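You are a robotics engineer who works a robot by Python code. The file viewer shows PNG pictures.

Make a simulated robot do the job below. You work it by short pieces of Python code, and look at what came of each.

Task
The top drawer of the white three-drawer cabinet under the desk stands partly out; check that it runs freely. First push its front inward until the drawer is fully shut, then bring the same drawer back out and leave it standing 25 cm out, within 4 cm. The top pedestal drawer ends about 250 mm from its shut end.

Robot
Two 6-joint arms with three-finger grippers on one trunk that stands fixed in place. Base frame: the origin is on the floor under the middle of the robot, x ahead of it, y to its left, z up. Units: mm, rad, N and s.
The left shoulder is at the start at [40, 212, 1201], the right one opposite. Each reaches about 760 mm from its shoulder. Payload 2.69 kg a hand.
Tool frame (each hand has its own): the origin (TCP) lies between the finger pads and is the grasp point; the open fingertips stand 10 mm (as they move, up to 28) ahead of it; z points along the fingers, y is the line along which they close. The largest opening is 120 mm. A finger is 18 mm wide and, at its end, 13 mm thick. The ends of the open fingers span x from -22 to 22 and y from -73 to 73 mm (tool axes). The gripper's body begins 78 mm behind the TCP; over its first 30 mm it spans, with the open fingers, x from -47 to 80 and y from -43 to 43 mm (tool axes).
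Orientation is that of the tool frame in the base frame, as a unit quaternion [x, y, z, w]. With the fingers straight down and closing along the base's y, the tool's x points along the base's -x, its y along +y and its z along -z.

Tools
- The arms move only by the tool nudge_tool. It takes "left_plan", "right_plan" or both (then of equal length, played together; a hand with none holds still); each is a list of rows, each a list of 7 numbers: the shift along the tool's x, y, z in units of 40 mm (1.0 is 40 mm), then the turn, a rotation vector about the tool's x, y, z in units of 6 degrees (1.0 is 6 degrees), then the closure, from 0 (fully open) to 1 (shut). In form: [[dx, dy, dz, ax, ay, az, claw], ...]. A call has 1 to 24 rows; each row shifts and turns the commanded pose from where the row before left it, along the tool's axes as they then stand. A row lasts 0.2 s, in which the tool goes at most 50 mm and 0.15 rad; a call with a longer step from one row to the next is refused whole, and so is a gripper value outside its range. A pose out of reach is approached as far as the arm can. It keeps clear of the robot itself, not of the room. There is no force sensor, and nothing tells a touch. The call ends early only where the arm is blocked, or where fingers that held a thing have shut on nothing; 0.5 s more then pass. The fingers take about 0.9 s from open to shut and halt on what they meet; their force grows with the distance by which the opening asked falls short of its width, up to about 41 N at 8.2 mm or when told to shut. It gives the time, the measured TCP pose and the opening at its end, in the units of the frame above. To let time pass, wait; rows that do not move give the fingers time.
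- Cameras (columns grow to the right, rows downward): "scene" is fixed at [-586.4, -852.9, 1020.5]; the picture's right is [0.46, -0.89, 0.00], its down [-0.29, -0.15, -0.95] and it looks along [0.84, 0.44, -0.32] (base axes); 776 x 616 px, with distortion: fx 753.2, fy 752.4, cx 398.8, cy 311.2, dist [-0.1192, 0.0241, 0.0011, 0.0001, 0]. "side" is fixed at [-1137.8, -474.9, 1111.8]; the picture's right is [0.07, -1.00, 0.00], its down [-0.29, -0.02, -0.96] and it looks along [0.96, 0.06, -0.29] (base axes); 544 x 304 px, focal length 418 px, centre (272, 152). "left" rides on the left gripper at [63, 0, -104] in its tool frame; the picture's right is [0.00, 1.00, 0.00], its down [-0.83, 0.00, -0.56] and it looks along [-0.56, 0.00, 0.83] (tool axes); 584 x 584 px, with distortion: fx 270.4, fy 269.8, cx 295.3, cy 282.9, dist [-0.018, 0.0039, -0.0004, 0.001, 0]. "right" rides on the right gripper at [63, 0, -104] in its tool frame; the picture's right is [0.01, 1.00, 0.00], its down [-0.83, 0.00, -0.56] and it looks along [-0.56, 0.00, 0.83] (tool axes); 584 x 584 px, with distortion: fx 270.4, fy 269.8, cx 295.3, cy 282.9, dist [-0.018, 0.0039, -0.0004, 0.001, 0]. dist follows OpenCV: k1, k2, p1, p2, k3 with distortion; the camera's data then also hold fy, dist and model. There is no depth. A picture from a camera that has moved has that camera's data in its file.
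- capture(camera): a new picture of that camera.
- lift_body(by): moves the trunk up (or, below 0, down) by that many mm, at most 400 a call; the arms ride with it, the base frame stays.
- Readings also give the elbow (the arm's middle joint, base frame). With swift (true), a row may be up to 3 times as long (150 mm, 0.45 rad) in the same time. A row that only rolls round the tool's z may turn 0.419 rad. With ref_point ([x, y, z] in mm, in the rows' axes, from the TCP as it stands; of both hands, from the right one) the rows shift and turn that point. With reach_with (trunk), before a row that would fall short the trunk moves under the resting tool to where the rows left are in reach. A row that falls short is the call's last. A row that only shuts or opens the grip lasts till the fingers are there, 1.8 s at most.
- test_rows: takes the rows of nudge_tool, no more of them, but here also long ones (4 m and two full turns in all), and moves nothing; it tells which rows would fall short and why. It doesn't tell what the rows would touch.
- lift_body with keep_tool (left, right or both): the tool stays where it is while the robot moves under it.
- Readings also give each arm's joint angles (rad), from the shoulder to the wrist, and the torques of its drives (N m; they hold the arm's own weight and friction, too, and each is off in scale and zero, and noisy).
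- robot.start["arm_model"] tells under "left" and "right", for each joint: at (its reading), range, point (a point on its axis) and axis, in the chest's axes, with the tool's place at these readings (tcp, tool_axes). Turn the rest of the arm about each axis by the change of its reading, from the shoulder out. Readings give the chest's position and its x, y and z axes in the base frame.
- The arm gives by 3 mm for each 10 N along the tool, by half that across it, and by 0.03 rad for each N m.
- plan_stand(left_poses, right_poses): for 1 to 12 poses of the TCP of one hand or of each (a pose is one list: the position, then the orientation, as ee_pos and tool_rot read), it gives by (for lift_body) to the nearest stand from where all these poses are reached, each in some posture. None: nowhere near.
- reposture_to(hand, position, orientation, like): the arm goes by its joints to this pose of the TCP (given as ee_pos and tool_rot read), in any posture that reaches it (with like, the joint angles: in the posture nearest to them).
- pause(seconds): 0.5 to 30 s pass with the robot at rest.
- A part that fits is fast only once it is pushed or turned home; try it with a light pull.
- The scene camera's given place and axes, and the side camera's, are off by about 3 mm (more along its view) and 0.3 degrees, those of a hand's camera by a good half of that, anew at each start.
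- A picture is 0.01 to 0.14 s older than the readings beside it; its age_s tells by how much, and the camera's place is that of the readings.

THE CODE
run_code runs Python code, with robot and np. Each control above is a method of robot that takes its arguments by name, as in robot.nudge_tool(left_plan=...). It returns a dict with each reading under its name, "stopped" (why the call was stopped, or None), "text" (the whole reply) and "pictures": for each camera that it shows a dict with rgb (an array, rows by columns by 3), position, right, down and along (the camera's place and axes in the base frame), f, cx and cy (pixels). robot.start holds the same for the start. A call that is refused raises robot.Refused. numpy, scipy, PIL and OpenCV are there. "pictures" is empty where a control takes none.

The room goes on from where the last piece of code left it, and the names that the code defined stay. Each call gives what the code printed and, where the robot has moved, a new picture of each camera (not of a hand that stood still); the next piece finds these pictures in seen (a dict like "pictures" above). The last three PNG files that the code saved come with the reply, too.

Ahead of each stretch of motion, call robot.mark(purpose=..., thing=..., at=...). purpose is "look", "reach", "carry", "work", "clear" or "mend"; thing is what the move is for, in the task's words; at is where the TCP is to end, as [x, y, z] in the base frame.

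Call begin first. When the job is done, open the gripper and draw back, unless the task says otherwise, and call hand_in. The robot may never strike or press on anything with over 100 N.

Request:
begin()

```text
The code runs in /workdir/runs/start0.
clock: 0.0
left_ee_pos: [357.3, 213.3, 775.7]
left_tool_rot: [-0.001, 1.0, 0.0, 0.001]
left_finger_gap: 120.0
left_joint angles: [0.209, 0.0, 0.0, 1.799, 0.0, -2.011, 0.0]
left_joint torques: [7.96, -0.47, -0.27, 6.45, -0.09, -0.07, 0.03]
left_elbow: [129.2, 214.8, 921.6]
right_ee_pos: [359.8, -385.0, 776.8]
right_tool_rot: [0.0, 1.0, 0.001, 0.0]
right_finger_gap: 119.8
right_joint angles: [0.222, 0.571, 0.0, 1.574, 0.571, -1.796, 0.002]
right_joint torques: [5.88, 6.46, 0.42, 4.95, 0.0, 0.08, 0.11]
right_elbow: [121.9, -373.9, 965.4]
trunk travel left (down, up): [-329.0, 169.0]
chest position: [-0.4, -0.9, 1200.6]
chest axes: [[1.0, 0.0, -0.0002], [0.0, 1.0, 0.0001], [0.0002, -0.0001, 1.0]]
at 0 s; pictures: scene, right, left, side
```

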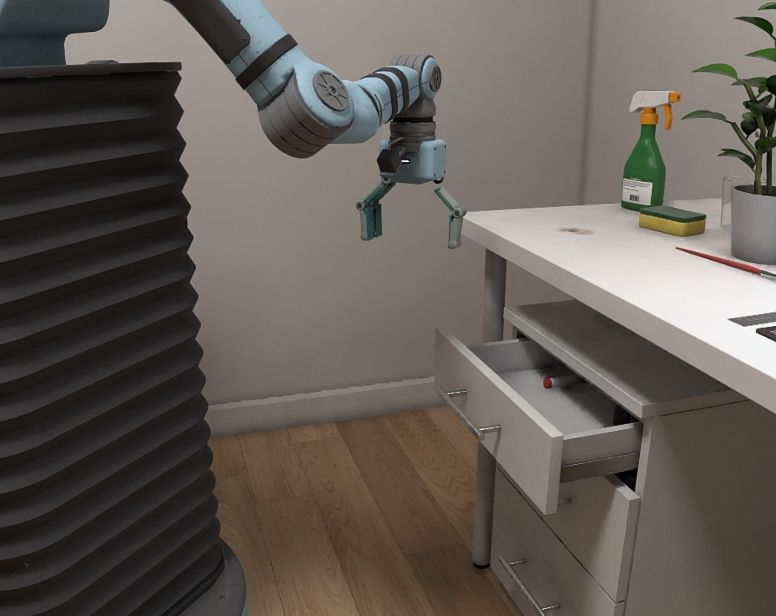

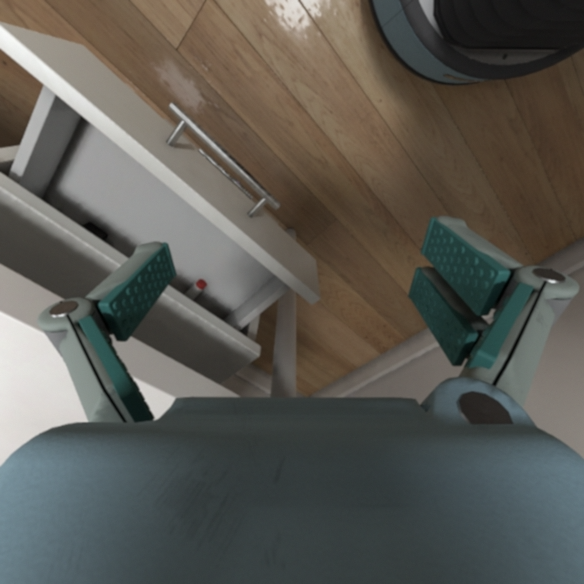

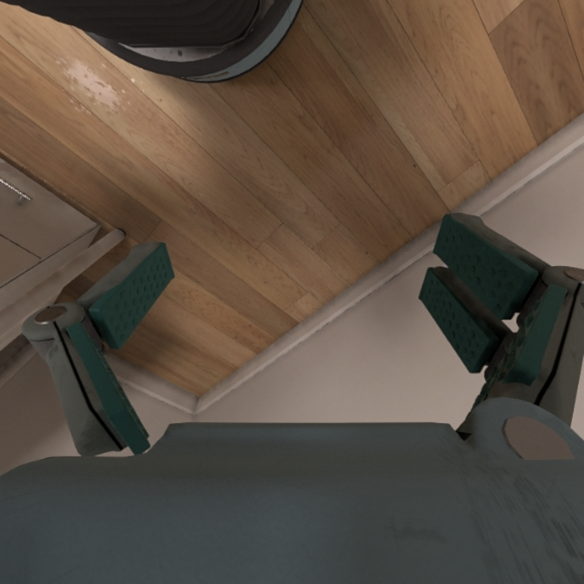

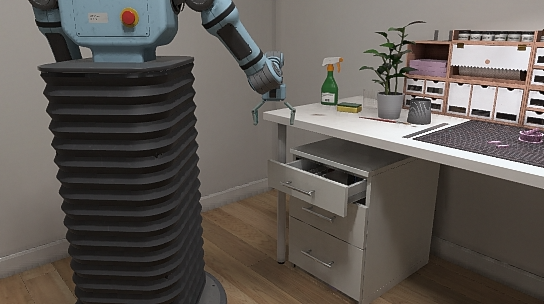

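```python
import json
from PIL import Image
s=robot.start
print(s.keys())
for k,v in s.items():
    if k not in('pictures','text'): print(k,v)
for k,p in s['pictures'].items():
    print(k,{a:b for a,b in p.items() if a!='rgb'})
def crop(p,box,sc,name):
    im=Image.fromarray(p['rgb']).crop(box)
    im=im.resize((im.width*sc,im.height*sc),Image.BICUBIC); im.save(name)
P0=s['pictures']
crop(P0['scene'],(420,290,680,530),4,'a.png')
crop(P0['right'],(0,10,340,380),3,'b.png')
crop(P0['side'],(250,120,450,304),5,'c.png')
```

```text
dict_keys(['stopped', 'text', 'clock', 'left_ee_pos', 'left_tool_rot', 'left_finger_gap', 'left_joint angles', 'left_joint torques', 'left_elbow', 'right_ee_pos', 'right_tool_rot', 'right_finger_gap', 'right_joint angles', 'right_joint torques', 'right_elbow', 'trunk travel left (down, up)', 'chest position', 'chest axes', 'pictures', 'arm_model'])
stopped None
clock 0.0
left_ee_pos [357.3, 213.3, 775.7]
left_tool_rot [-0.001, 1.0, 0.0, 0.001]
left_finger_gap 120.0
left_joint angles [0.209, 0.0, 0.0, 1.799, 0.0, -2.011, 0.0]
left_joint torques [7.96, -0.47, -0.27, 6.45, -0.09, -0.07, 0.03]
left_elbow [129.2, 214.8, 921.6]
right_ee_pos [359.8, -385.0, 776.8]
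right_tool_rot [0.0, 1.0, 0.001, 0.0]
right_finger_gap 119.8
right_joint angles [0.222, 0.571, 0.0, 1.574, 0.571, -1.796, 0.002]
right_joint torques [5.88, 6.46, 0.42, 4.95, 0.0, 0.08, 0.11]
right_elbow [121.9, -373.9, 965.4]
trunk travel left (down, up) [-329.0, 169.0]
chest position [-0.4, -0.9, 1200.6]
chest axes [[1.0, 0.0, -0.0002], [0.0, 1.0, 0.0001], [0.0002, -0.0001, 1.0]]
arm_model {'left': {'at': [0.21014, 0.0, 0.0, 1.79996, 0.0, -2.0101, 0.0], 'range': [[-1.15192, 2.96706], [-0.40143, 2.56563], [0.0, 0.0], [0.03491, 2.51327], [-2.86234, 2.86234], [-2.00713, 2.00713], [-3.00197, 3.00197]], 'point': [[39.8, 147.5, 0.1], [39.8, 212.2, 0.1], [58.2, 212.2, -85.9], [128.1, 212.2, -280.8], [209.1, 212.2, -273.4], [356.1, 212.2, -204.2], [356.1, 212.2, -259.2]], 'axis': [[0.0, -1.0, 0.0001], [0.978, 0.0, 0.2088], [0.0, 0.0, 0.0], [0.0, -1.0, 0.0001], [-0.9049, 0.0, -0.4256], [0.0, -1.0, 0.0001], [-0.0003, 0.0001, 1.0]], 'slides': [False, False, False, False, False, False, False], 'tcp': [356.2, 212.1, -424.6], 'tool_axes': [[-1.0, 0.0, -0.0003], [0.0, 1.0, -0.0001], [0.0003, -0.0001, -1.0]]}, 'right': {'at': [0.22235, 0.57107, 0.0, 1.57394, 0.5709, -1.79629, 0.00105], 'range': [[-1.15192, 2.96706], [-0.40143, 2.56563], [0.0, 0.0], [0.03491, 2.51327], [-2.86234, 2.86234], [-2.00713, 2.00713], [-3.00197, 3.00197]], 'point': [[39.8, -147.3, 0.1], [39.8, -211.9, 0.1], [56.1, -259.5, -72.0], [121.3, -370.4, -234.3], [201.0, -385.3, -239.9], [359.4, -385.0, -203.6], [359.3, -385.0, -258.6]], 'axis': [[0.0, -1.0, 0.0001], [-0.9753, 0.0, -0.2207], [0.0, 0.0, 0.0], [-0.1193, -0.8412, 0.5273], [0.9747, 0.0018, 0.2234], [0.0017, -1.0, 0.0007], [-0.0002, -0.0007, -1.0]], 'slides': [False, False, False, False, False, False, False], 'tcp': [359.3, -385.1, -424.0], 'tool_axes': [[-1.0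, -0.0006, 0.0002], [-0.0006, 1.0, -0.0007], [-0.0002, -0.0007, -1.0]]}}
scene {'position': array([-586.4, -852.9, 1020.5]), 'right': array([ 0.4625, -0.8866,  0.    ]), 'down': array([-0.2879, -0.1502, -0.9458]), 'along': array([ 0.8385,  0.4375, -0.3248]), 'f': 753.2, 'cx': 398.8, 'cy': 311.2, 'fy': 752.4, 'dist': array([-1.192e-01,  2.410e-02,  1.100e-03,  1.000e-04,  0.000e+00]), 'model': 'radial', 'age_s': 0.047}
right {'position': array([ 296.9, -384.4,  881. ]), 'right': array([-5.1e-03,  1.0e+00,  8.0e-04]), 'down': array([0.8305, 0.0038, 0.5569]), 'along': array([ 0.5569,  0.0035, -0.8305]), 'f': 270.4, 'cx': 295.3, 'cy': 282.9, 'fy': 269.8, 'dist': array([-0.018 ,  0.0039, -0.0004,  0.001 ,  0.    ]), 'model': 'radial', 'age_s': 0.027}
left {'position': array([293. , 210.5, 879.9]), 'right': array([ 0.0057,  1.    , -0.0018]), 'down': array([ 0.8316, -0.0037,  0.5553]), 'along': array([ 0.5553, -0.0046, -0.8316]), 'f': 270.4, 'cx': 295.3, 'cy': 282.9, 'fy': 269.8, 'dist': array([-0.018 ,  0.0039, -0.0004,  0.001 ,  0.    ]), 'model': 'radial', 'age_s': 0.035}
side {'position': array([-1137.8,  -474.9,  1111.8]), 'right': array([ 0.0654, -0.9979,  0.    ]), 'down': array([-0.2877, -0.0189, -0.9575]), 'along': array([ 0.9555,  0.0626, -0.2884]), 'f': 417.6, 'cx': 272.0, 'cy': 152.0, 'age_s': 0.028}
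at 0 s; pictures: a.png, b.png, c.png
```

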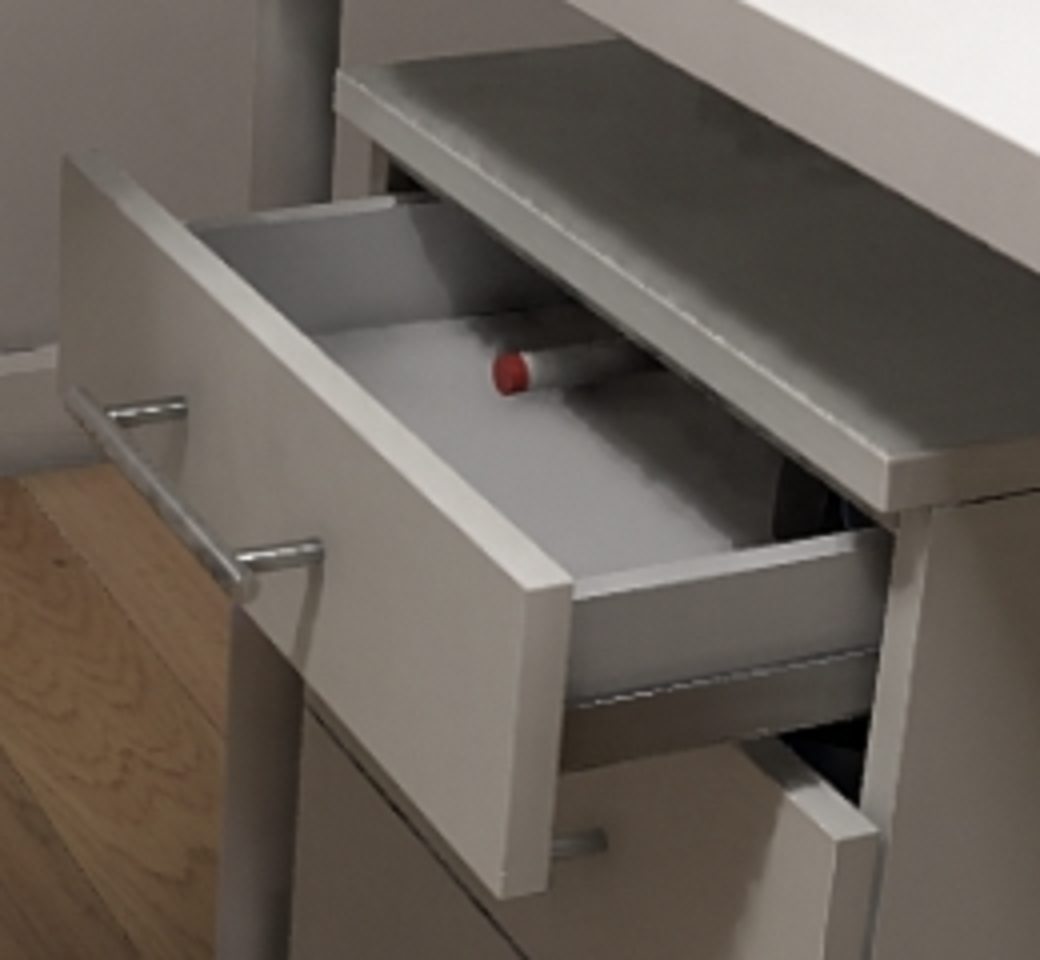

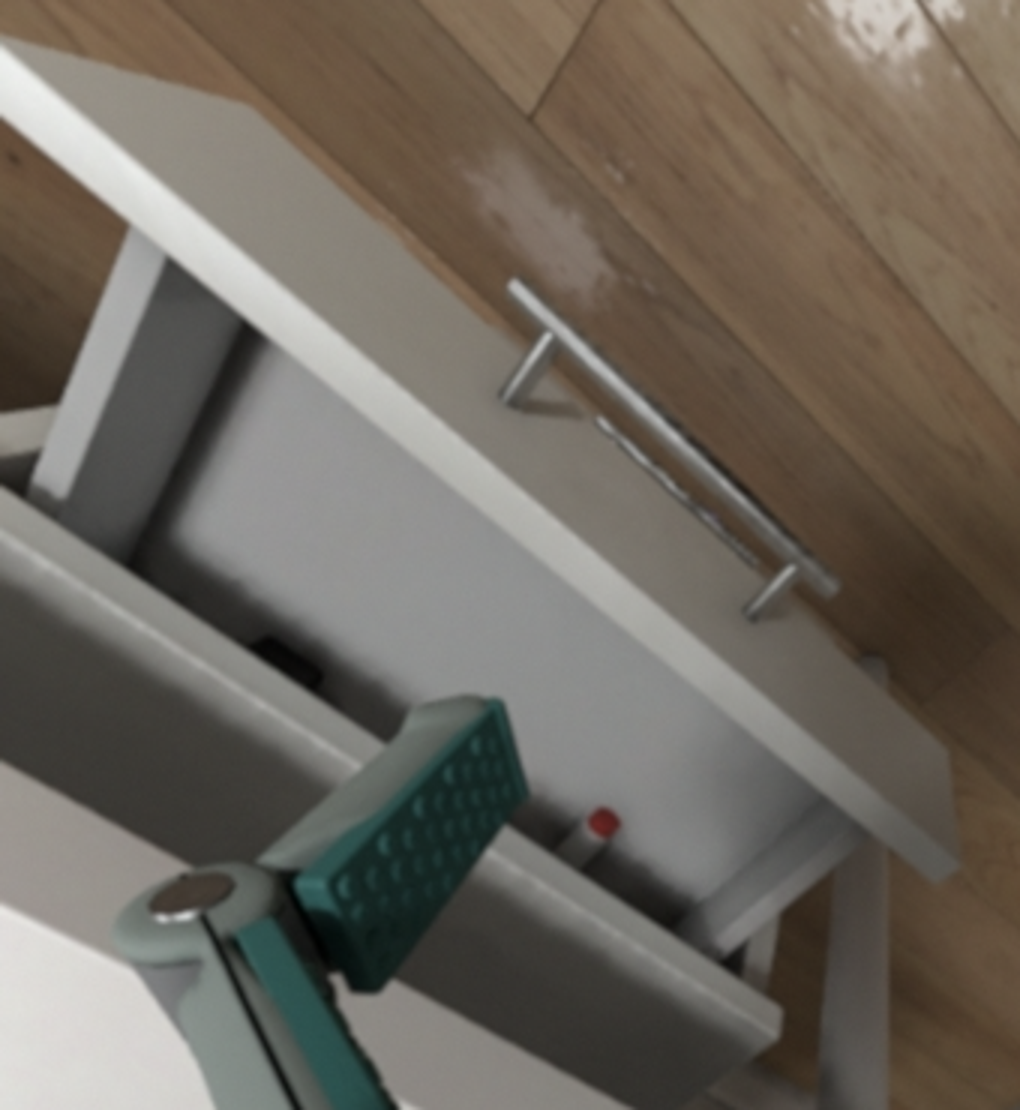

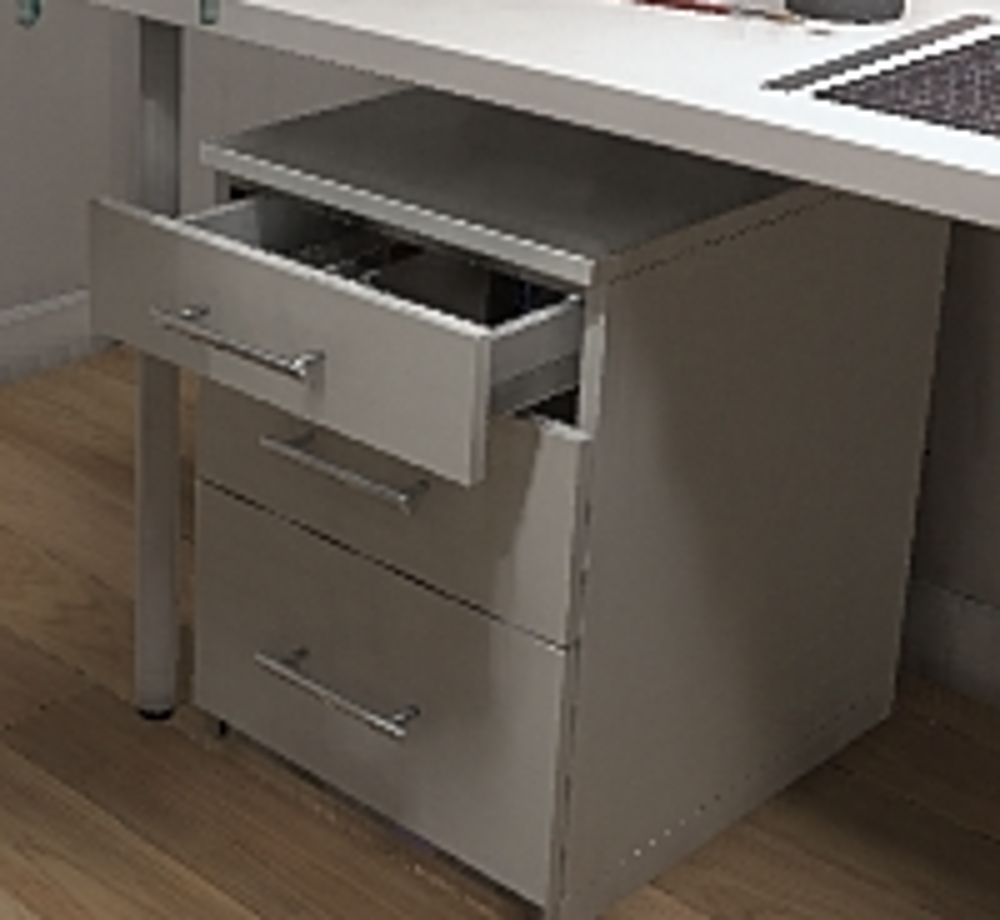

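```python
import cv2
from scipy.spatial.transform import Rotation as Rot
np.set_printoptions(precision=1,suppress=True)
def Kd(p):
    K=np.array([[p['f'],0,p['cx']],[0,p.get('fy',p['f']),p['cy']],[0,0,1.]])
    return K,np.array(p.get('dist',np.zeros(5)),float)
def ray(p,uv):
    K,d=Kd(p)
    x=cv2.undistortPoints(np.array([[uv]],float),K,d)[0,0]
    v=x[0]*np.array(p['right'])+x[1]*np.array(p['down'])+np.array(p['along'])
    return np.array(p['position'],float),v/np.linalg.norm(v)
def proj(p,X):
    K,d=Kd(p)
    R=np.array([p['right'],p['down'],p['along']],float)
    Xc=(np.atleast_2d(X)-p['position'])@R.T
    return cv2.projectPoints(Xc,np.zeros(3),np.zeros(3),K,d)[0][:,0]
def tri(obs):
    A=np.zeros((3,3));b=np.zeros(3)
    for p,uv in obs:
        o,v=ray(p,uv);M=np.eye(3)-np.outer(v,v);A+=M;b+=M@o
    X=np.linalg.solve(A,b)
    return X,[np.round(proj(p,X)[0]-uv,1) for p,uv in obs]
def onz(p,uv,z):
    o,v=ray(p,uv);return o+v*(z-o[2])/v[2]
def un(box,sc): return lambda u,v:(box[0]+(u+.5)/sc-.5,box[1]+(v+.5)/sc-.5)
a=un((420,290),4);b=un((0,10),3);c=un((250,120),5)
S,Rr,D=P0['scene'],P0['right'],P0['side']
pts={
'bar far end':[(S,a(72,394)),(Rr,b(835,592)),(D,c(153,314))],
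'bar near end':[(S,a(243,591)),(Rr,b(512,285)),(D,c(301,371))],
'post far base':[(S,a(185,406)),(Rr,b(750,614)),(D,c(204,311))],
'post near base':[(S,a(321,551)),(Rr,b(507,400)),(D,c(322,357))],
'front top far outer':[(S,a(63,155)),(Rr,b(960,866)),(D,c(92,200))],
'front top far inner':[(S,a(98,151)),(Rr,b(937,882))],
'front top near outer':[(S,a(526,590)),(D,c(474,336))],
'front bot near outer':[(S,a(502,897)),(Rr,b(247,103)),(D,c(470,484))],
'front bot far outer':[(Rr,b(947,750)),(D,c(92,332))],
'cab top far':[(S,a(337,70)),(Rr,b(780,1035)),(D,c(202,144))],
'cab top near':[(S,a(888,459)),(D,c(591,262))],
'2nd top near':[(S,a(836,840)),(D,c(580,440))],
}
T={}
for k,o in pts.items():
    X,e=tri(o);T[k]=X;print(k,X,e)
```

```text
bar far end [ 414.  -404.9  516.9] [array([ 2.3, -1. ]), array([ 1.6, -1.5]), array([-0.2,  0.3])]
bar near end [ 297.1 -522.5  517.1] [array([ 1.2, -3.2]), array([ 2.4, -1.4]), array([0.6, 0.9])]
post far base [ 426.2 -446.   515.5] [array([ 0.8, -1.1]), array([ 0.7, -0.6]), array([-0. ,  0.4])]
post near base [ 336.7 -537.   514.7] [array([ 1.2, -1.2]), array([ 0.8, -0.9]), array([-0.1,  0.4])]
front top far outer [ 526.8 -347.3  573.5] [array([ 2. , -1.9]), array([ 0.8, -1.5]), array([-0.4,  0.5])]
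front top far inner [ 540.4 -356.5  569.7] [array([ 1.3, -0.4]), array([ 1.4, -1. ])]
front top near outer [ 231.1 -638.3  575.1] [array([-0.4, -1.7]), array([0.2, 0.6])]
front bot near outer [ 236.7 -639.5  459.6] [array([ 1.2, -1.4]), array([-0.8, -0.8]), array([-0.4,  0.6])]
front bot far outer [ 532.1 -347.6  455. ] [array([-0.4,  0. ]), array([-0.1,  0. ])]
cab top far [ 616.9 -437.1  598.6] [array([ 1.2, -1.5]), array([-0. , -1.1]), array([-0.4,  0.4])]
cab top near [ 318.9 -730.2  601.2] [array([-0.3, -1.2]), array([0.2, 0.5])]
2nd top near [ 310.9 -730.1  463.6] [array([-0.4, -1.2]), array([0.2, 0.4])]
at 0 s; pictures: none, as the robot has not moved
```

```python
ang=np.radians(44.6)
t=np.array([np.cos(ang),np.sin(ang),0]);n=np.array([np.sin(ang),-np.cos(ang),0]);Z=np.array([0,0,1.])
for k,X in T.items(): print(k,round(X@n,1),round(X@t,1),round(X[2],1))
X,e=tri([(S,(464,212)),(D,(264,113))]);print('desk corner',X,e,X@n,X@t)
for uv in [(600,280),(775,378)]:
    Y=onz(S,uv,X[2]);print(Y,Y@n)
crop(S,(340,40,500,260),5,'a.png')
am=s['arm_model']['right']
def fk(q,chest=np.array([0,0,1200.6])):
    R=np.eye(3);p=np.zeros(3);js=[]
    for i in range(7):
        ax=np.array(am['axis'][i]);pt=np.array(am['point'][i])
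        js.append(R@pt+p+chest)
        if np.linalg.norm(ax)<.5: continue
        Ri=Rot.from_rotvec(ax/np.linalg.norm(ax)*(q[i]-am['at'][i])).as_matrix()
        p=p+R@(pt-Ri@pt);R=R@Ri
    return R@np.array(am['tcp'])+p+chest,R@np.array(am['tool_axes']).T,js
from scipy.optimize import least_squares
rg=np.array(am['range']);idx=[0,1,3,4,5,6]
def ik(P,R,h,q0):
    def f(x):
        q=np.zeros(7);q[idx]=x
        p,r,_=fk(q,np.array([0,0,h]))
        return np.r_[p-P,200*Rot.from_matrix(r.T@R).as_rotvec()]
    r=least_squares(f,np.clip(np.array(q0)[idx],rg[idx,0]+1e-3,rg[idx,1]-1e-3),bounds=(rg[idx,0],rg[idx,1]))
    q=np.zeros(7);q[idx]=r.x
    return q,np.linalg.norm(r.fun)
def ori(deg):
    th=np.radians(deg);z=np.cos(th)*n-np.sin(th)*Z;x=-t;return np.c_[x,np.cross(z,x),z]
bar=(T['bar far end']+T['bar near end'])/2
for deg in (35,45,55):
  for h in (1100,1050,1000,950):
    print(deg,h)
    R=ori(deg)
    for nm,P in (('pre',bar-70*R[:,2]),('shut',bar+123*n),('out',bar-132*n),('clear',bar-132*n-70*R[:,2])):
        q,e=ik(P,R,h,am['at']);js=fk(q,np.array([0,0,h]))[2]
        print('   ',nm,round(e,1),[round(v,2) for v in q[idx].tolist()],'elbow',js[3],'wrist',js[5])
```

```text
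bar far end 579.0 10.5 516.9
bar near end 580.7 -155.4 517.1
post far base 616.8 -9.7 515.5
post near base 618.8 -137.3 514.7
front top far outer 617.2 131.2 573.5
front top far inner 633.3 134.4 569.7
front top near outer 616.8 -283.7 575.1
front bot near outer 621.6 -280.5 459.6
front bot far outer 621.1 134.8 455.0
cab top far 744.4 132.4 598.6
cab top near 743.8 -285.6 601.2
2nd top near 738.1 -291.3 463.6
desk corner [ 701.9 -318.3  739.3] [array([-0.1,  0.4]), array([ 0. , -0.1])] 719.5039051246634 276.23462249997004
[ 375.3 -650.9  739.3] 726.9334375045394
[ 132.1 -875.4  739.3] 716.0972833726926
35 1100
    pre 0.0 [-0.27, 0.22, 1.36, -0.93, -0.64, 0.0] elbow [ -10.5 -277.1  817.4] wrist [ 188.6 -294.3  683.6]
    shut 36.7 [0.45, 0.39, 0.21, -1.75, -0.21, 0.84] elbow [ 183.2 -324.1  868.6] wrist [ 300.4 -415.7  679.7]
    out 0.0 [-0.34, 0.07, 1.23, -1.36, -0.61, 0.35] elbow [ -31.9 -233.3  815.3] wrist [ 136.2 -241.2  643.4]
    clear 0.0 [-0.55, -0.04, 1.55, -1.32, -0.65, 0.17] elbow [ -90.1 -201.4  836. ] wrist [  95.9 -200.4  683.6]
35 1050
    pre 0.0 [-0.36, 0.28, 1.65, -0.72, -0.79, -0.21] elbow [ -33.3 -291.8  776.3] wrist [ 188.6 -294.4  683.6]
    shut 0.0 [0.45, 0.41, 0.29, -1.5, -0.23, 0.59] elbow [ 182.  -328.5  820.1] wrist [ 315.2 -422.7  643.4]
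    out 0.0 [-0.46, 0.09, 1.56, -1.07, -0.69, 0.02] elbow [ -64.5 -238.4  776. ] wrist [ 136.2 -241.2  643.5]
    clear 0.0 [-0.65, -0.05, 1.83, -1.12, -0.71, -0.1] elbow [-114.7 -198.7  799.8] wrist [  95.9 -200.4  683.6]
35 1000
    pre 0.0 [-0.41, 0.34, 1.89, -0.58, -0.96, -0.33] elbow [ -45.5 -310.7  736.2] wrist [ 188.6 -294.4  683.6]
    shut 0.0 [0.18, 0.49, 0.97, -0.43, -0.51, -0.38] elbow [ 112.5 -348.8  749.7] wrist [ 315.2 -422.8  643.5]
    out 0.0 [-0.54, 0.11, 1.83, -0.88, -0.8, -0.21] elbow [ -85.8 -245.1  735.9] wrist [ 136.2 -241.2  643.5]
    clear 0.0 [-0.72, -0.06, 2.08, -0.96, -0.8, -0.33] elbow [-131.7 -195.1  761.3] wrist [  95.9 -200.4  683.6]
35 950
    pre 0.0 [-0.44, 0.43, 2.1, -0.47, -1.15, -0.39] elbow [ -48.1 -335.   697.4] wrist [ 188.6 -294.4  683.6]
    shut 0.0 [0.09, 0.57, 1.27, -0.24, -0.72, -0.51] elbow [  89.2 -369.8  706.5] wrist [ 315.2 -422.8  643.5]
    out 0.0 [-0.59, 0.14, 2.07, -0.75, -0.94, -0.37] elbow [ -98.7 -254.1  693.7] wrist [ 136.2 -241.2  643.5]
    clear 0.0 [-0.76, -0.08, 2.3, -0.84, -0.9, -0.53] elbow [-141.7 -189.9  719.3] wrist [  95.9 -200.4  683.6]
45 1100
    pre 0.0 [-0.26, 0.32, 1.5, -0.45, -0.78, -0.37] elbow [  -6.1 -303.8  824.1] wrist [ 211.5 -317.5  722.4]
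    shut 30.9 [0.5, 0.42, 0.21, -0.69, -0.14, -0.22] elbow [ 191.8 -332.3  878.5] wrist [ 316.  -430.7  697.6]
    out 0.0 [-0.36, 0.13, 1.4, -0.81, -0.64, -0.13] elbow [ -37.7 -249.8  818.5] wrist [ 153.5 -258.8  672.9]
    clear 0.0 [-0.56, 0.04, 1.75, -0.78, -0.77, -0.28] elbow [ -92.5 -224.1  837.3] wrist [ 118.8 -223.6  722.4]
45 1050
    pre 0.0 [-0.33, 0.39, 1.76, -0.33, -0.97, -0.43] elbow [ -20.8 -323.9  784.6] wrist [ 211.5 -317.6  722.4]
    shut 0.0 [0.41, 0.46, 0.5, -0.24, -0.34, -0.64] elbow [ 169.9 -341.7  820. ] wrist [ 332.6 -440.4  672.9]
    out 0.0 [-0.46, 0.16, 1.69, -0.64, -0.8, -0.32] elbow [ -62.8 -258.9  778.1] wrist [ 153.5 -258.8  672.9]
    clear 0.0 [-0.63, 0.05, 2.0, -0.67, -0.91, -0.44] elbow [-109.9 -227.4  797. ] wrist [ 118.8 -223.6  722.4]
45 1000
    pre 0.0 [-0.36, 0.49, 1.97, -0.24, -1.16, -0.44] elbow [ -25.6 -349.1  747.9] wrist [ 211.5 -317.6  722.4]
    shut 0.0 [0.22, 0.54, 0.99, -0.04, -0.66, -0.72] elbow [ 122.9 -361.8  760.6] wrist [ 332.6 -440.4  672.9]
    out 0.0 [-0.52, 0.2, 1.94, -0.53, -0.97, -0.43] elbow [ -78.  -270.8  736.8] wrist [ 153.5 -258.8  672.9]
    clear 0.0 [-0.67, 0.07, 2.23, -0.59, -1.06, -0.56] elbow [-119.6 -232.   753.3] wrist [ 118.8 -223.6  722.4]
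45 950
    pre 0.0 [-0.37, 0.61, 2.16, -0.14, -1.35, -0.42] elbow [ -20.7 -380.1  716.1] wrist [ 211.5 -317.6  722.4]
    shut 0.0 [0.15, 0.62, 1.26, 0.06, -0.87, -0.72] elbow [ 103.6 -382.7  718.9] wrist [ 332.6 -440.4  672.9]
    out 0.0 [-0.55, 0.26, 2.16, -0.45, -1.16, -0.5] elbow [ -84.4 -286.8  693.9] wrist [ 153.5 -258.8  672.9]
    clear 0.0 [-0.67, 0.09, 2.44, -0.53, -1.25, -0.67] elbow [-120.6 -238.2  704.6] wrist [ 118.8 -223.6  722.4]
55 1100
    pre 0.0 [-0.21, 0.42, 1.55, -0.1, -0.95, -0.57] elbow [  11.5 -332.1  832.8] wrist [ 238.7 -345.2  754.9]
    shut 32.3 [0.55, 0.46, 0.21, 0.11, -0.27, -1.02] elbow [ 200.1 -340.9  889.4] wrist [ 331.  -446.2  717.4]
    out 0.0 [-0.35, 0.2, 1.49, -0.4, -0.78, -0.44] elbow [ -32.2 -270.5  820.7] wrist [ 174.2 -279.8  697.6]
    clear 0.0 [-0.52, 0.16, 1.87, -0.4, -0.98, -0.51] elbow [ -80.6 -258.   835.3] wrist [ 146.  -251.2  754.9]
55 1050
    pre 0.0 [-0.26, 0.52, 1.78, -0.02, -1.14, -0.54] elbow [   2.  -356.4  796.3] wrist [ 238.7 -345.2  754.9]
    shut 0.0 [0.55, 0.49, 0.35, 0.17, -0.44, -1.07] elbow [ 197.7 -350.7  843.9] wrist [ 353.2 -461.4  697.6]
    out 0.0 [-0.42, 0.25, 1.76, -0.31, -0.97, -0.5] elbow [ -51.8 -284.3  779.8] wrist [ 174.2 -279.8  697.6]
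    clear 0.0 [-0.57, 0.2, 2.1, -0.34, -1.16, -0.56] elbow [ -90.7 -270.5  792.7] wrist [ 146.  -251.2  754.9]
55 1000
    pre 0.0 [-0.28, 0.63, 1.97, 0.07, -1.31, -0.49] elbow [   1.8 -385.4  765.3] wrist [ 238.7 -345.2  754.9]
    shut 0.0 [0.32, 0.57, 0.92, 0.21, -0.81, -0.95] elbow [ 144.4 -370.9  775.4] wrist [ 353.2 -461.4  697.6]
    out 0.0 [-0.47, 0.31, 2.0, -0.24, -1.16, -0.52] elbow [ -61.7 -302.4  738.9] wrist [ 174.2 -279.8  697.6]
    clear 0.0 [-0.58, 0.26, 2.31, -0.28, -1.36, -0.59] elbow [ -91.7 -287.3  747.6] wrist [ 146.  -251.2  754.9]
55 950
    pre 0.0 [-0.28, 0.78, 2.13, 0.19, -1.47, -0.4] elbow [  10.  -418.7  742.6] wrist [ 238.7 -345.2  754.9]
    shut 0.0 [0.26, 0.66, 1.18, 0.26, -1.01, -0.9] elbow [ 126.  -390.6  732.6] wrist [ 353.2 -461.4  697.6]
    out 0.0 [-0.49, 0.4, 2.2, -0.17, -1.36, -0.52] elbow [ -61.8 -326.   698.4] wrist [ 174.2 -279.8  697.6]
    clear 0.0 [-0.55, 0.34, 2.5, -0.22, -1.59, -0.59] elbow [ -80.7 -309.5  699.8] wrist [ 146.  -251.2  754.9]
at 0 s; pictures: a.png
```

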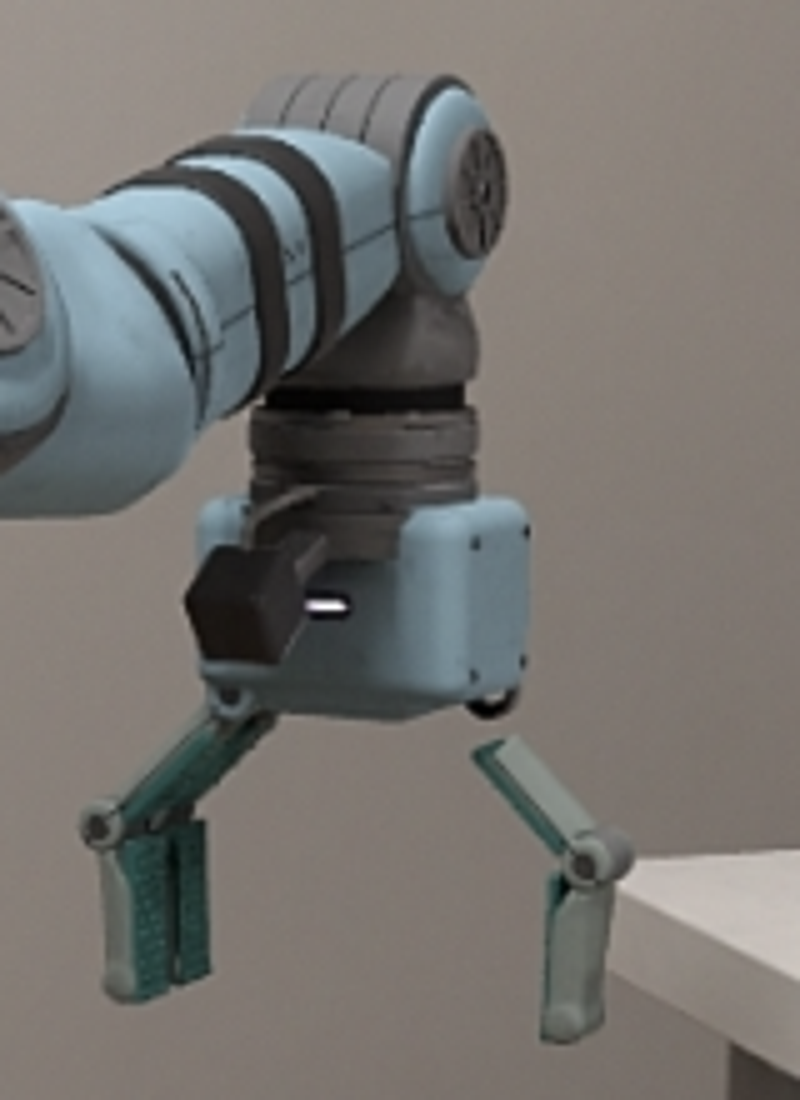

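```python
X,e=tri([(S,(181,63)),(D,(194,57))]);print('trunk corner',X,e)
for uv in [(141,70),(38,66)]: print(onz(D,uv,X[2]))
def pose(P,R): return list(map(float,np.r_[P,Rot.from_matrix(R).as_quat()]))
for deg in (40,45,50,55,60):
    R=ori(deg)
    for nm,L in (('all',[bar-60*R[:,2],bar+125*n,bar-132*n,bar-132*n-60*R[:,2]]),('noclear',[bar-60*R[:,2],bar+125*n,bar-132*n])):
        r=robot.plan_stand(right_poses=[pose(P,R) for P in L]);print(deg,nm,r['text'])
crop(D,(20,0,320,304),3,'a.png')
```

```text
trunk corner [ 164.2 -147.7 1018.3] [array([ 0.1, -1.9]), array([-0. ,  0.8])]
[-214.  -121.5 1018.3]
[-134.9  166.6 1018.3]
40 all by: -200.0
40 noclear by: -300.0
45 all by: -200.0
45 noclear by: -300.0
50 all by: -200.0
50 noclear by: -300.0
55 all by: -200.0
55 noclear by: -300.0
60 all by: None
60 noclear by: -300.0
at 0 s; pictures: scene, side, a.png
```

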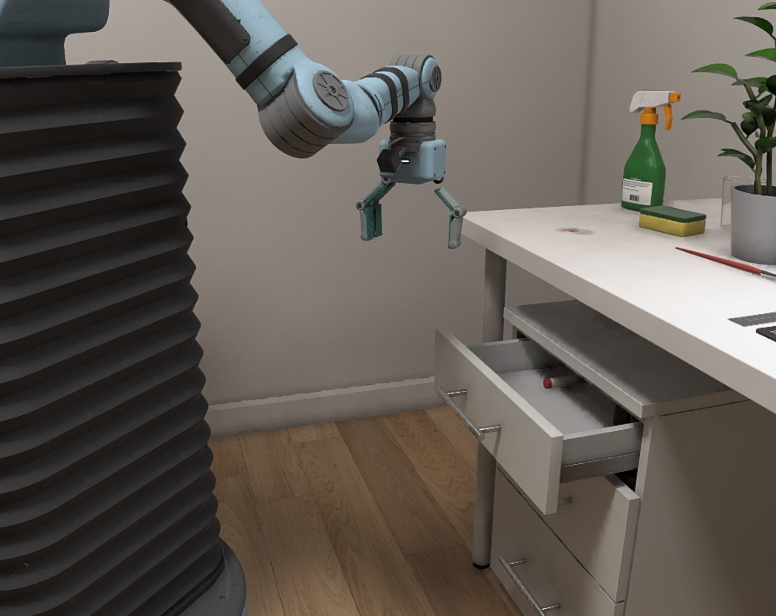

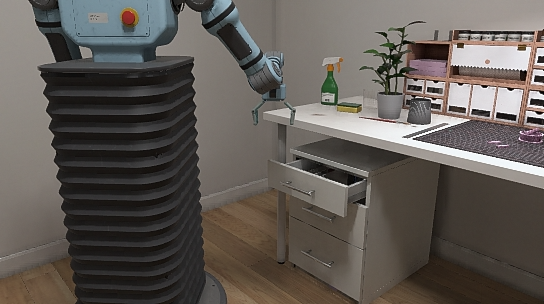

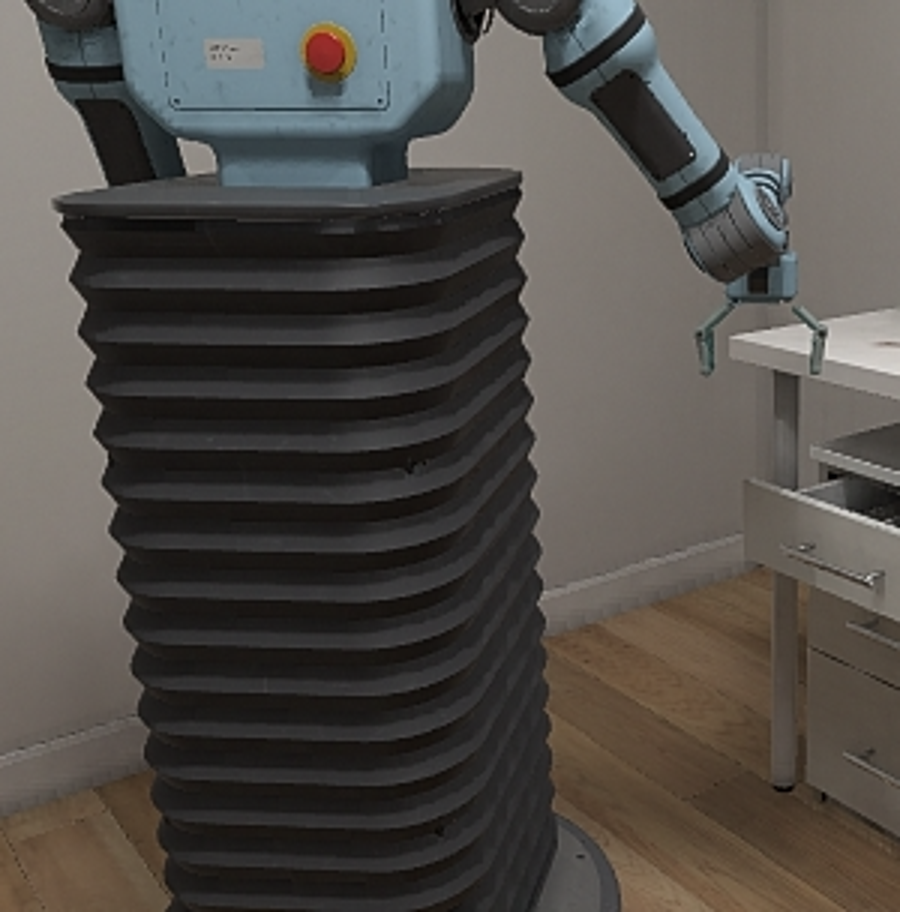

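```python
L=P0['left']
for uv in [(330,316),(480,196)]:
    Y=onz(L,uv,0);print('wall foot',Y,Y@t)
print('left hand t',np.array(s['left_ee_pos'])@t)
Rg=ori(50)
def rows_to(P0_,R0,P1,R1,N,c0,c1,ease=True):
    rv=Rot.from_matrix(R0.T@R1).as_rotvec();rows=[];Pp,Rp=np.array(P0_,float),R0
    w=np.minimum(1,np.minimum(np.arange(N)+.6,np.arange(N)[::-1]+.6)/2.5) if ease else np.ones(N)
    for u in np.cumsum(w)/w.sum():
        P=P0_+u*(P1-P0_);R=R0@Rot.from_rotvec(u*rv).as_matrix()
        rows.append([float(v) for v in np.r_[Rp.T@(P-Pp)/40,np.degrees(Rot.from_matrix(Rp.T@R).as_rotvec())/6,min(1,max(0,c0+u*(c1-c0)))]])
        Pp,Rp=P,R
    return rows
def cur(r): return np.array(r['right_ee_pos']),Rot.from_quat(r['right_tool_rot']).as_matrix()
def ntz(X): return np.array([X@n,X@t,X[2]])
def show(r):
    P,R=cur(r);print('stop',r['stopped'],'clock',r['clock'],'P',P,'ntz',ntz(P),'roterr deg',np.round(np.degrees(Rot.from_matrix(Rg.T@R).as_rotvec()),2).tolist(),'gap',r['right_finger_gap'],'chest',r['chest position']);print('  q',r['right_joint angles'],'tau',r['right_joint torques'])
pre=bar-65*Rg[:,2]
Pc,Rc=cur(s)
rows=rows_to(Pc,Rc,pre+200*Z,Rg,10,0,0.65)
print(np.round(rows,2).tolist())
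print(robot.test_rows(right_plan=rows)['text'])
```

```text
wall foot [1051.3  352.6    0. ] 996.0828472192799
wall foot [544.5 804.9   0. ] 952.8582133045553
left hand t 404.1761524364512
[[0.03, -0.04, 0.01, 0.2, -0.08, -0.22, 0.02], [0.07, -0.1, 0.02, 0.52, -0.21, -0.59, 0.07], [0.12, -0.15, 0.04, 0.82, -0.33, -0.92, 0.16], [0.14, -0.13, 0.05, 0.82, -0.33, -0.92, 0.24], [0.15, -0.11, 0.05, 0.82, -0.33, -0.92, 0.32], [0.16, -0.09, 0.06, 0.82, -0.33, -0.92, 0.41], [0.17, -0.07, 0.06, 0.82, -0.33, -0.92, 0.49], [0.18, -0.05, 0.06, 0.82, -0.33, -0.92, 0.58], [0.12, -0.02, 0.03, 0.52, -0.21, -0.59, 0.63], [0.04, -0.0, 0.01, 0.2, -0.08, -0.22, 0.65]]
every row is in reach
at 0 s; pictures: scene, side
```

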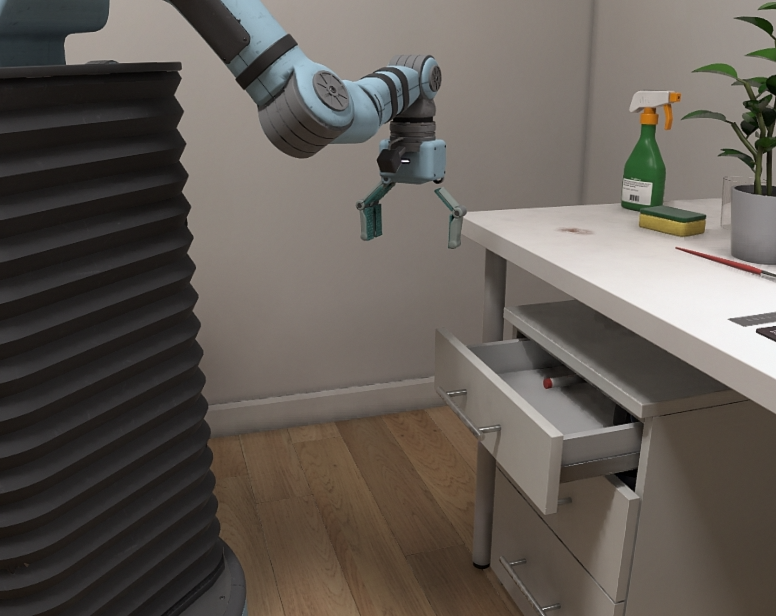

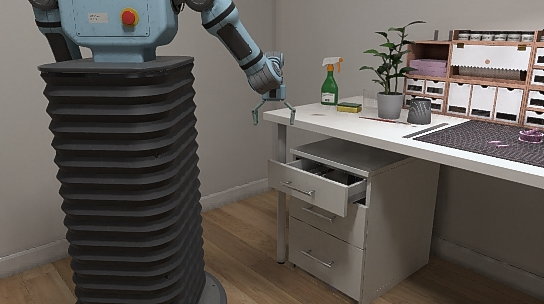

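```python
robot.mark(purpose="reach",thing="top drawer front",at=[float(v) for v in pre])
r=robot.nudge_tool(right_plan=rows);show(r)
Pc,Rc=cur(r)
if r['stopped'] is None and np.linalg.norm(Pc-pre-200*Z)<12 and r['right_finger_gap']<65:
    H1=robot.capture(camera='right')['pictures']['right']
    r=robot.lift_body(by=-200);show(r)
    Image.fromarray(H1['rgb']).save('h1.png')
```

```text
stop None clock 2.5 P [ 325.7 -433.7  766.8] ntz [537.5 -72.6 766.8] roterr deg [0.03, 0.08, -0.1] gap 41.9 chest [-0.4, -0.9, 1200.6]
  q [-0.318, 0.562, 0.0, 1.957, -0.079, -1.223, -0.475] tau [1.79, 6.34, 0.41, 5.32, -1.17, 0.39, 0.14]
stop None clock 5.3 P [ 325.9 -434.3  569.1] ntz [538.1 -72.9 569.1] roterr deg [0.03, 0.08, -0.1] gap 41.9 chest [1.3, -0.0, 1001.0]
  q [-0.316, 0.562, 0.0, 1.965, -0.079, -1.232, -0.475] tau [2.59, 6.03, 0.24, 4.99, -1.25, 0.36, 0.0]
at 5 s; pictures: scene, right, left, side, h1.png
```

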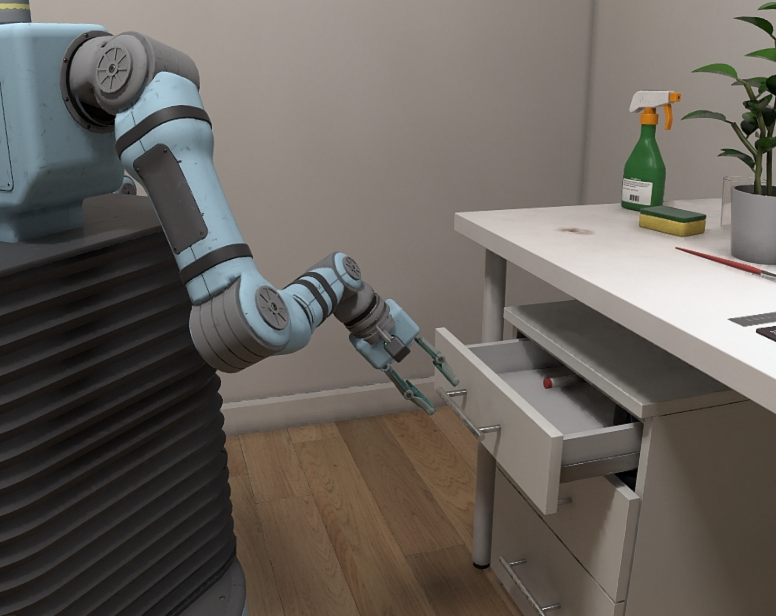

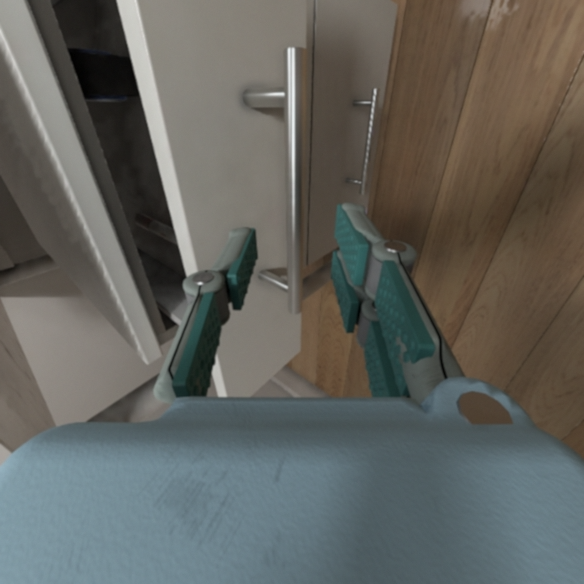

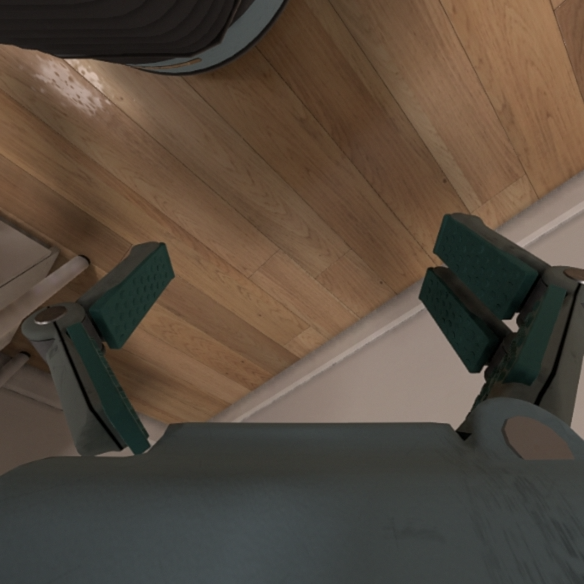

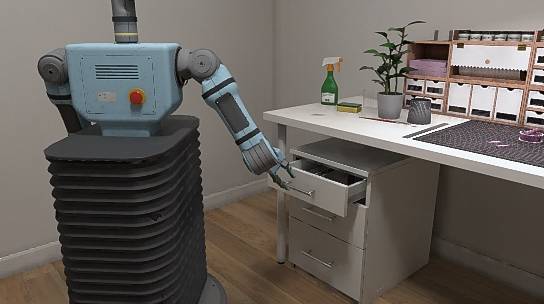

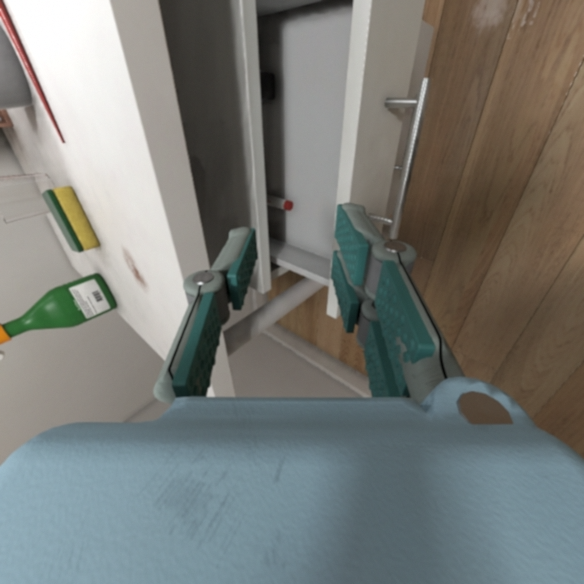

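```python
H2=seen['right'];S2=seen['scene']
pts2={
'bar near end':[(H1,(426,79)),(H2,(296,48)),(Rr,b(512,285))],
'bar far end':[(H2,(295,312)),(Rr,b(835,592))],
'post near base':[(H1,(386.5,103)),(H2,(247,99)),(Rr,b(507,400))],
'post far base':[(H2,(262,274)),(Rr,b(750,614))],
'cab top far':[(H1,(262,293)),(H2,(147,363)),(Rr,b(780,1035))],
'cab top far low':[(H1,(270,291)),(H2,(161,356)),(Rr,b(780,1008))],
'low bar near':[(H2,(375.5,89)),(D,c(401,733))],
'low post near':[(H2,(353,103)),(D,c(415,712)),(S,(559,605))],
}
for k,o in pts2.items():
    X,e=tri(o);print(k,ntz(X),e)
Pc,Rc=cur(r)
def at(nn,tt,zz): return nn*n+tt*t+zz*Z
W=[Pc,at(575,-73,523),at(702,-73,523),at(449,-73,523),at(449,-73,523)-55*Rg[:,2]+10*Z]
rows=[]
for A,B in zip(W[:-1],W[1:]): rows+=rows_to(A,Rg,B,Rg,5,.65,.65,False)
print(robot.test_rows(right_plan=rows)['text'])
crop(H2,(120,20,420,400),3,'a.png');crop(S2,(380,320,520,450),7,'b.png');crop(H1,(230,50,450,330),4,'c.png')
```

```text
bar near end [ 584.9 -157.6  513.3] [array([ 0.4, -0.9]), array([-0.4,  1.6]), array([0. , 0.1])]
bar far end [582.5  10.9 514.7] [array([-0.1, -0.1]), array([ 0.1, -0. ])]
post near base [ 619.9 -136.8  517.1] [array([ 0.5, -0.2]), array([-0.2,  0.1]), array([-0.1,  0.3])]
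post far base [619.4 -10.3 514.2] [array([0.8, 0.9]), array([-0.7,  0.1])]
cab top far [751.6 135.8 596.1] [array([ 0.9, -0.4]), array([0.7, 1.2]), array([-1.3,  1. ])]
cab top far low [748.8 135.1 580.3] [array([ 0.6, -2.1]), array([-0.2,  1.4]), array([0.7, 1.2])]
low bar near [ 710.9 -155.   164.2] [array([0.6, 0.5]), array([ 0.3, -0.1])]
low post near [ 748.2 -136.4  159.6] [array([2.3, 0.2]), array([0., 0.]), array([ 1.8, -1.3])]
every row is in reach
at 5 s; pictures: scene, side, a.png, b.png, c.png
```

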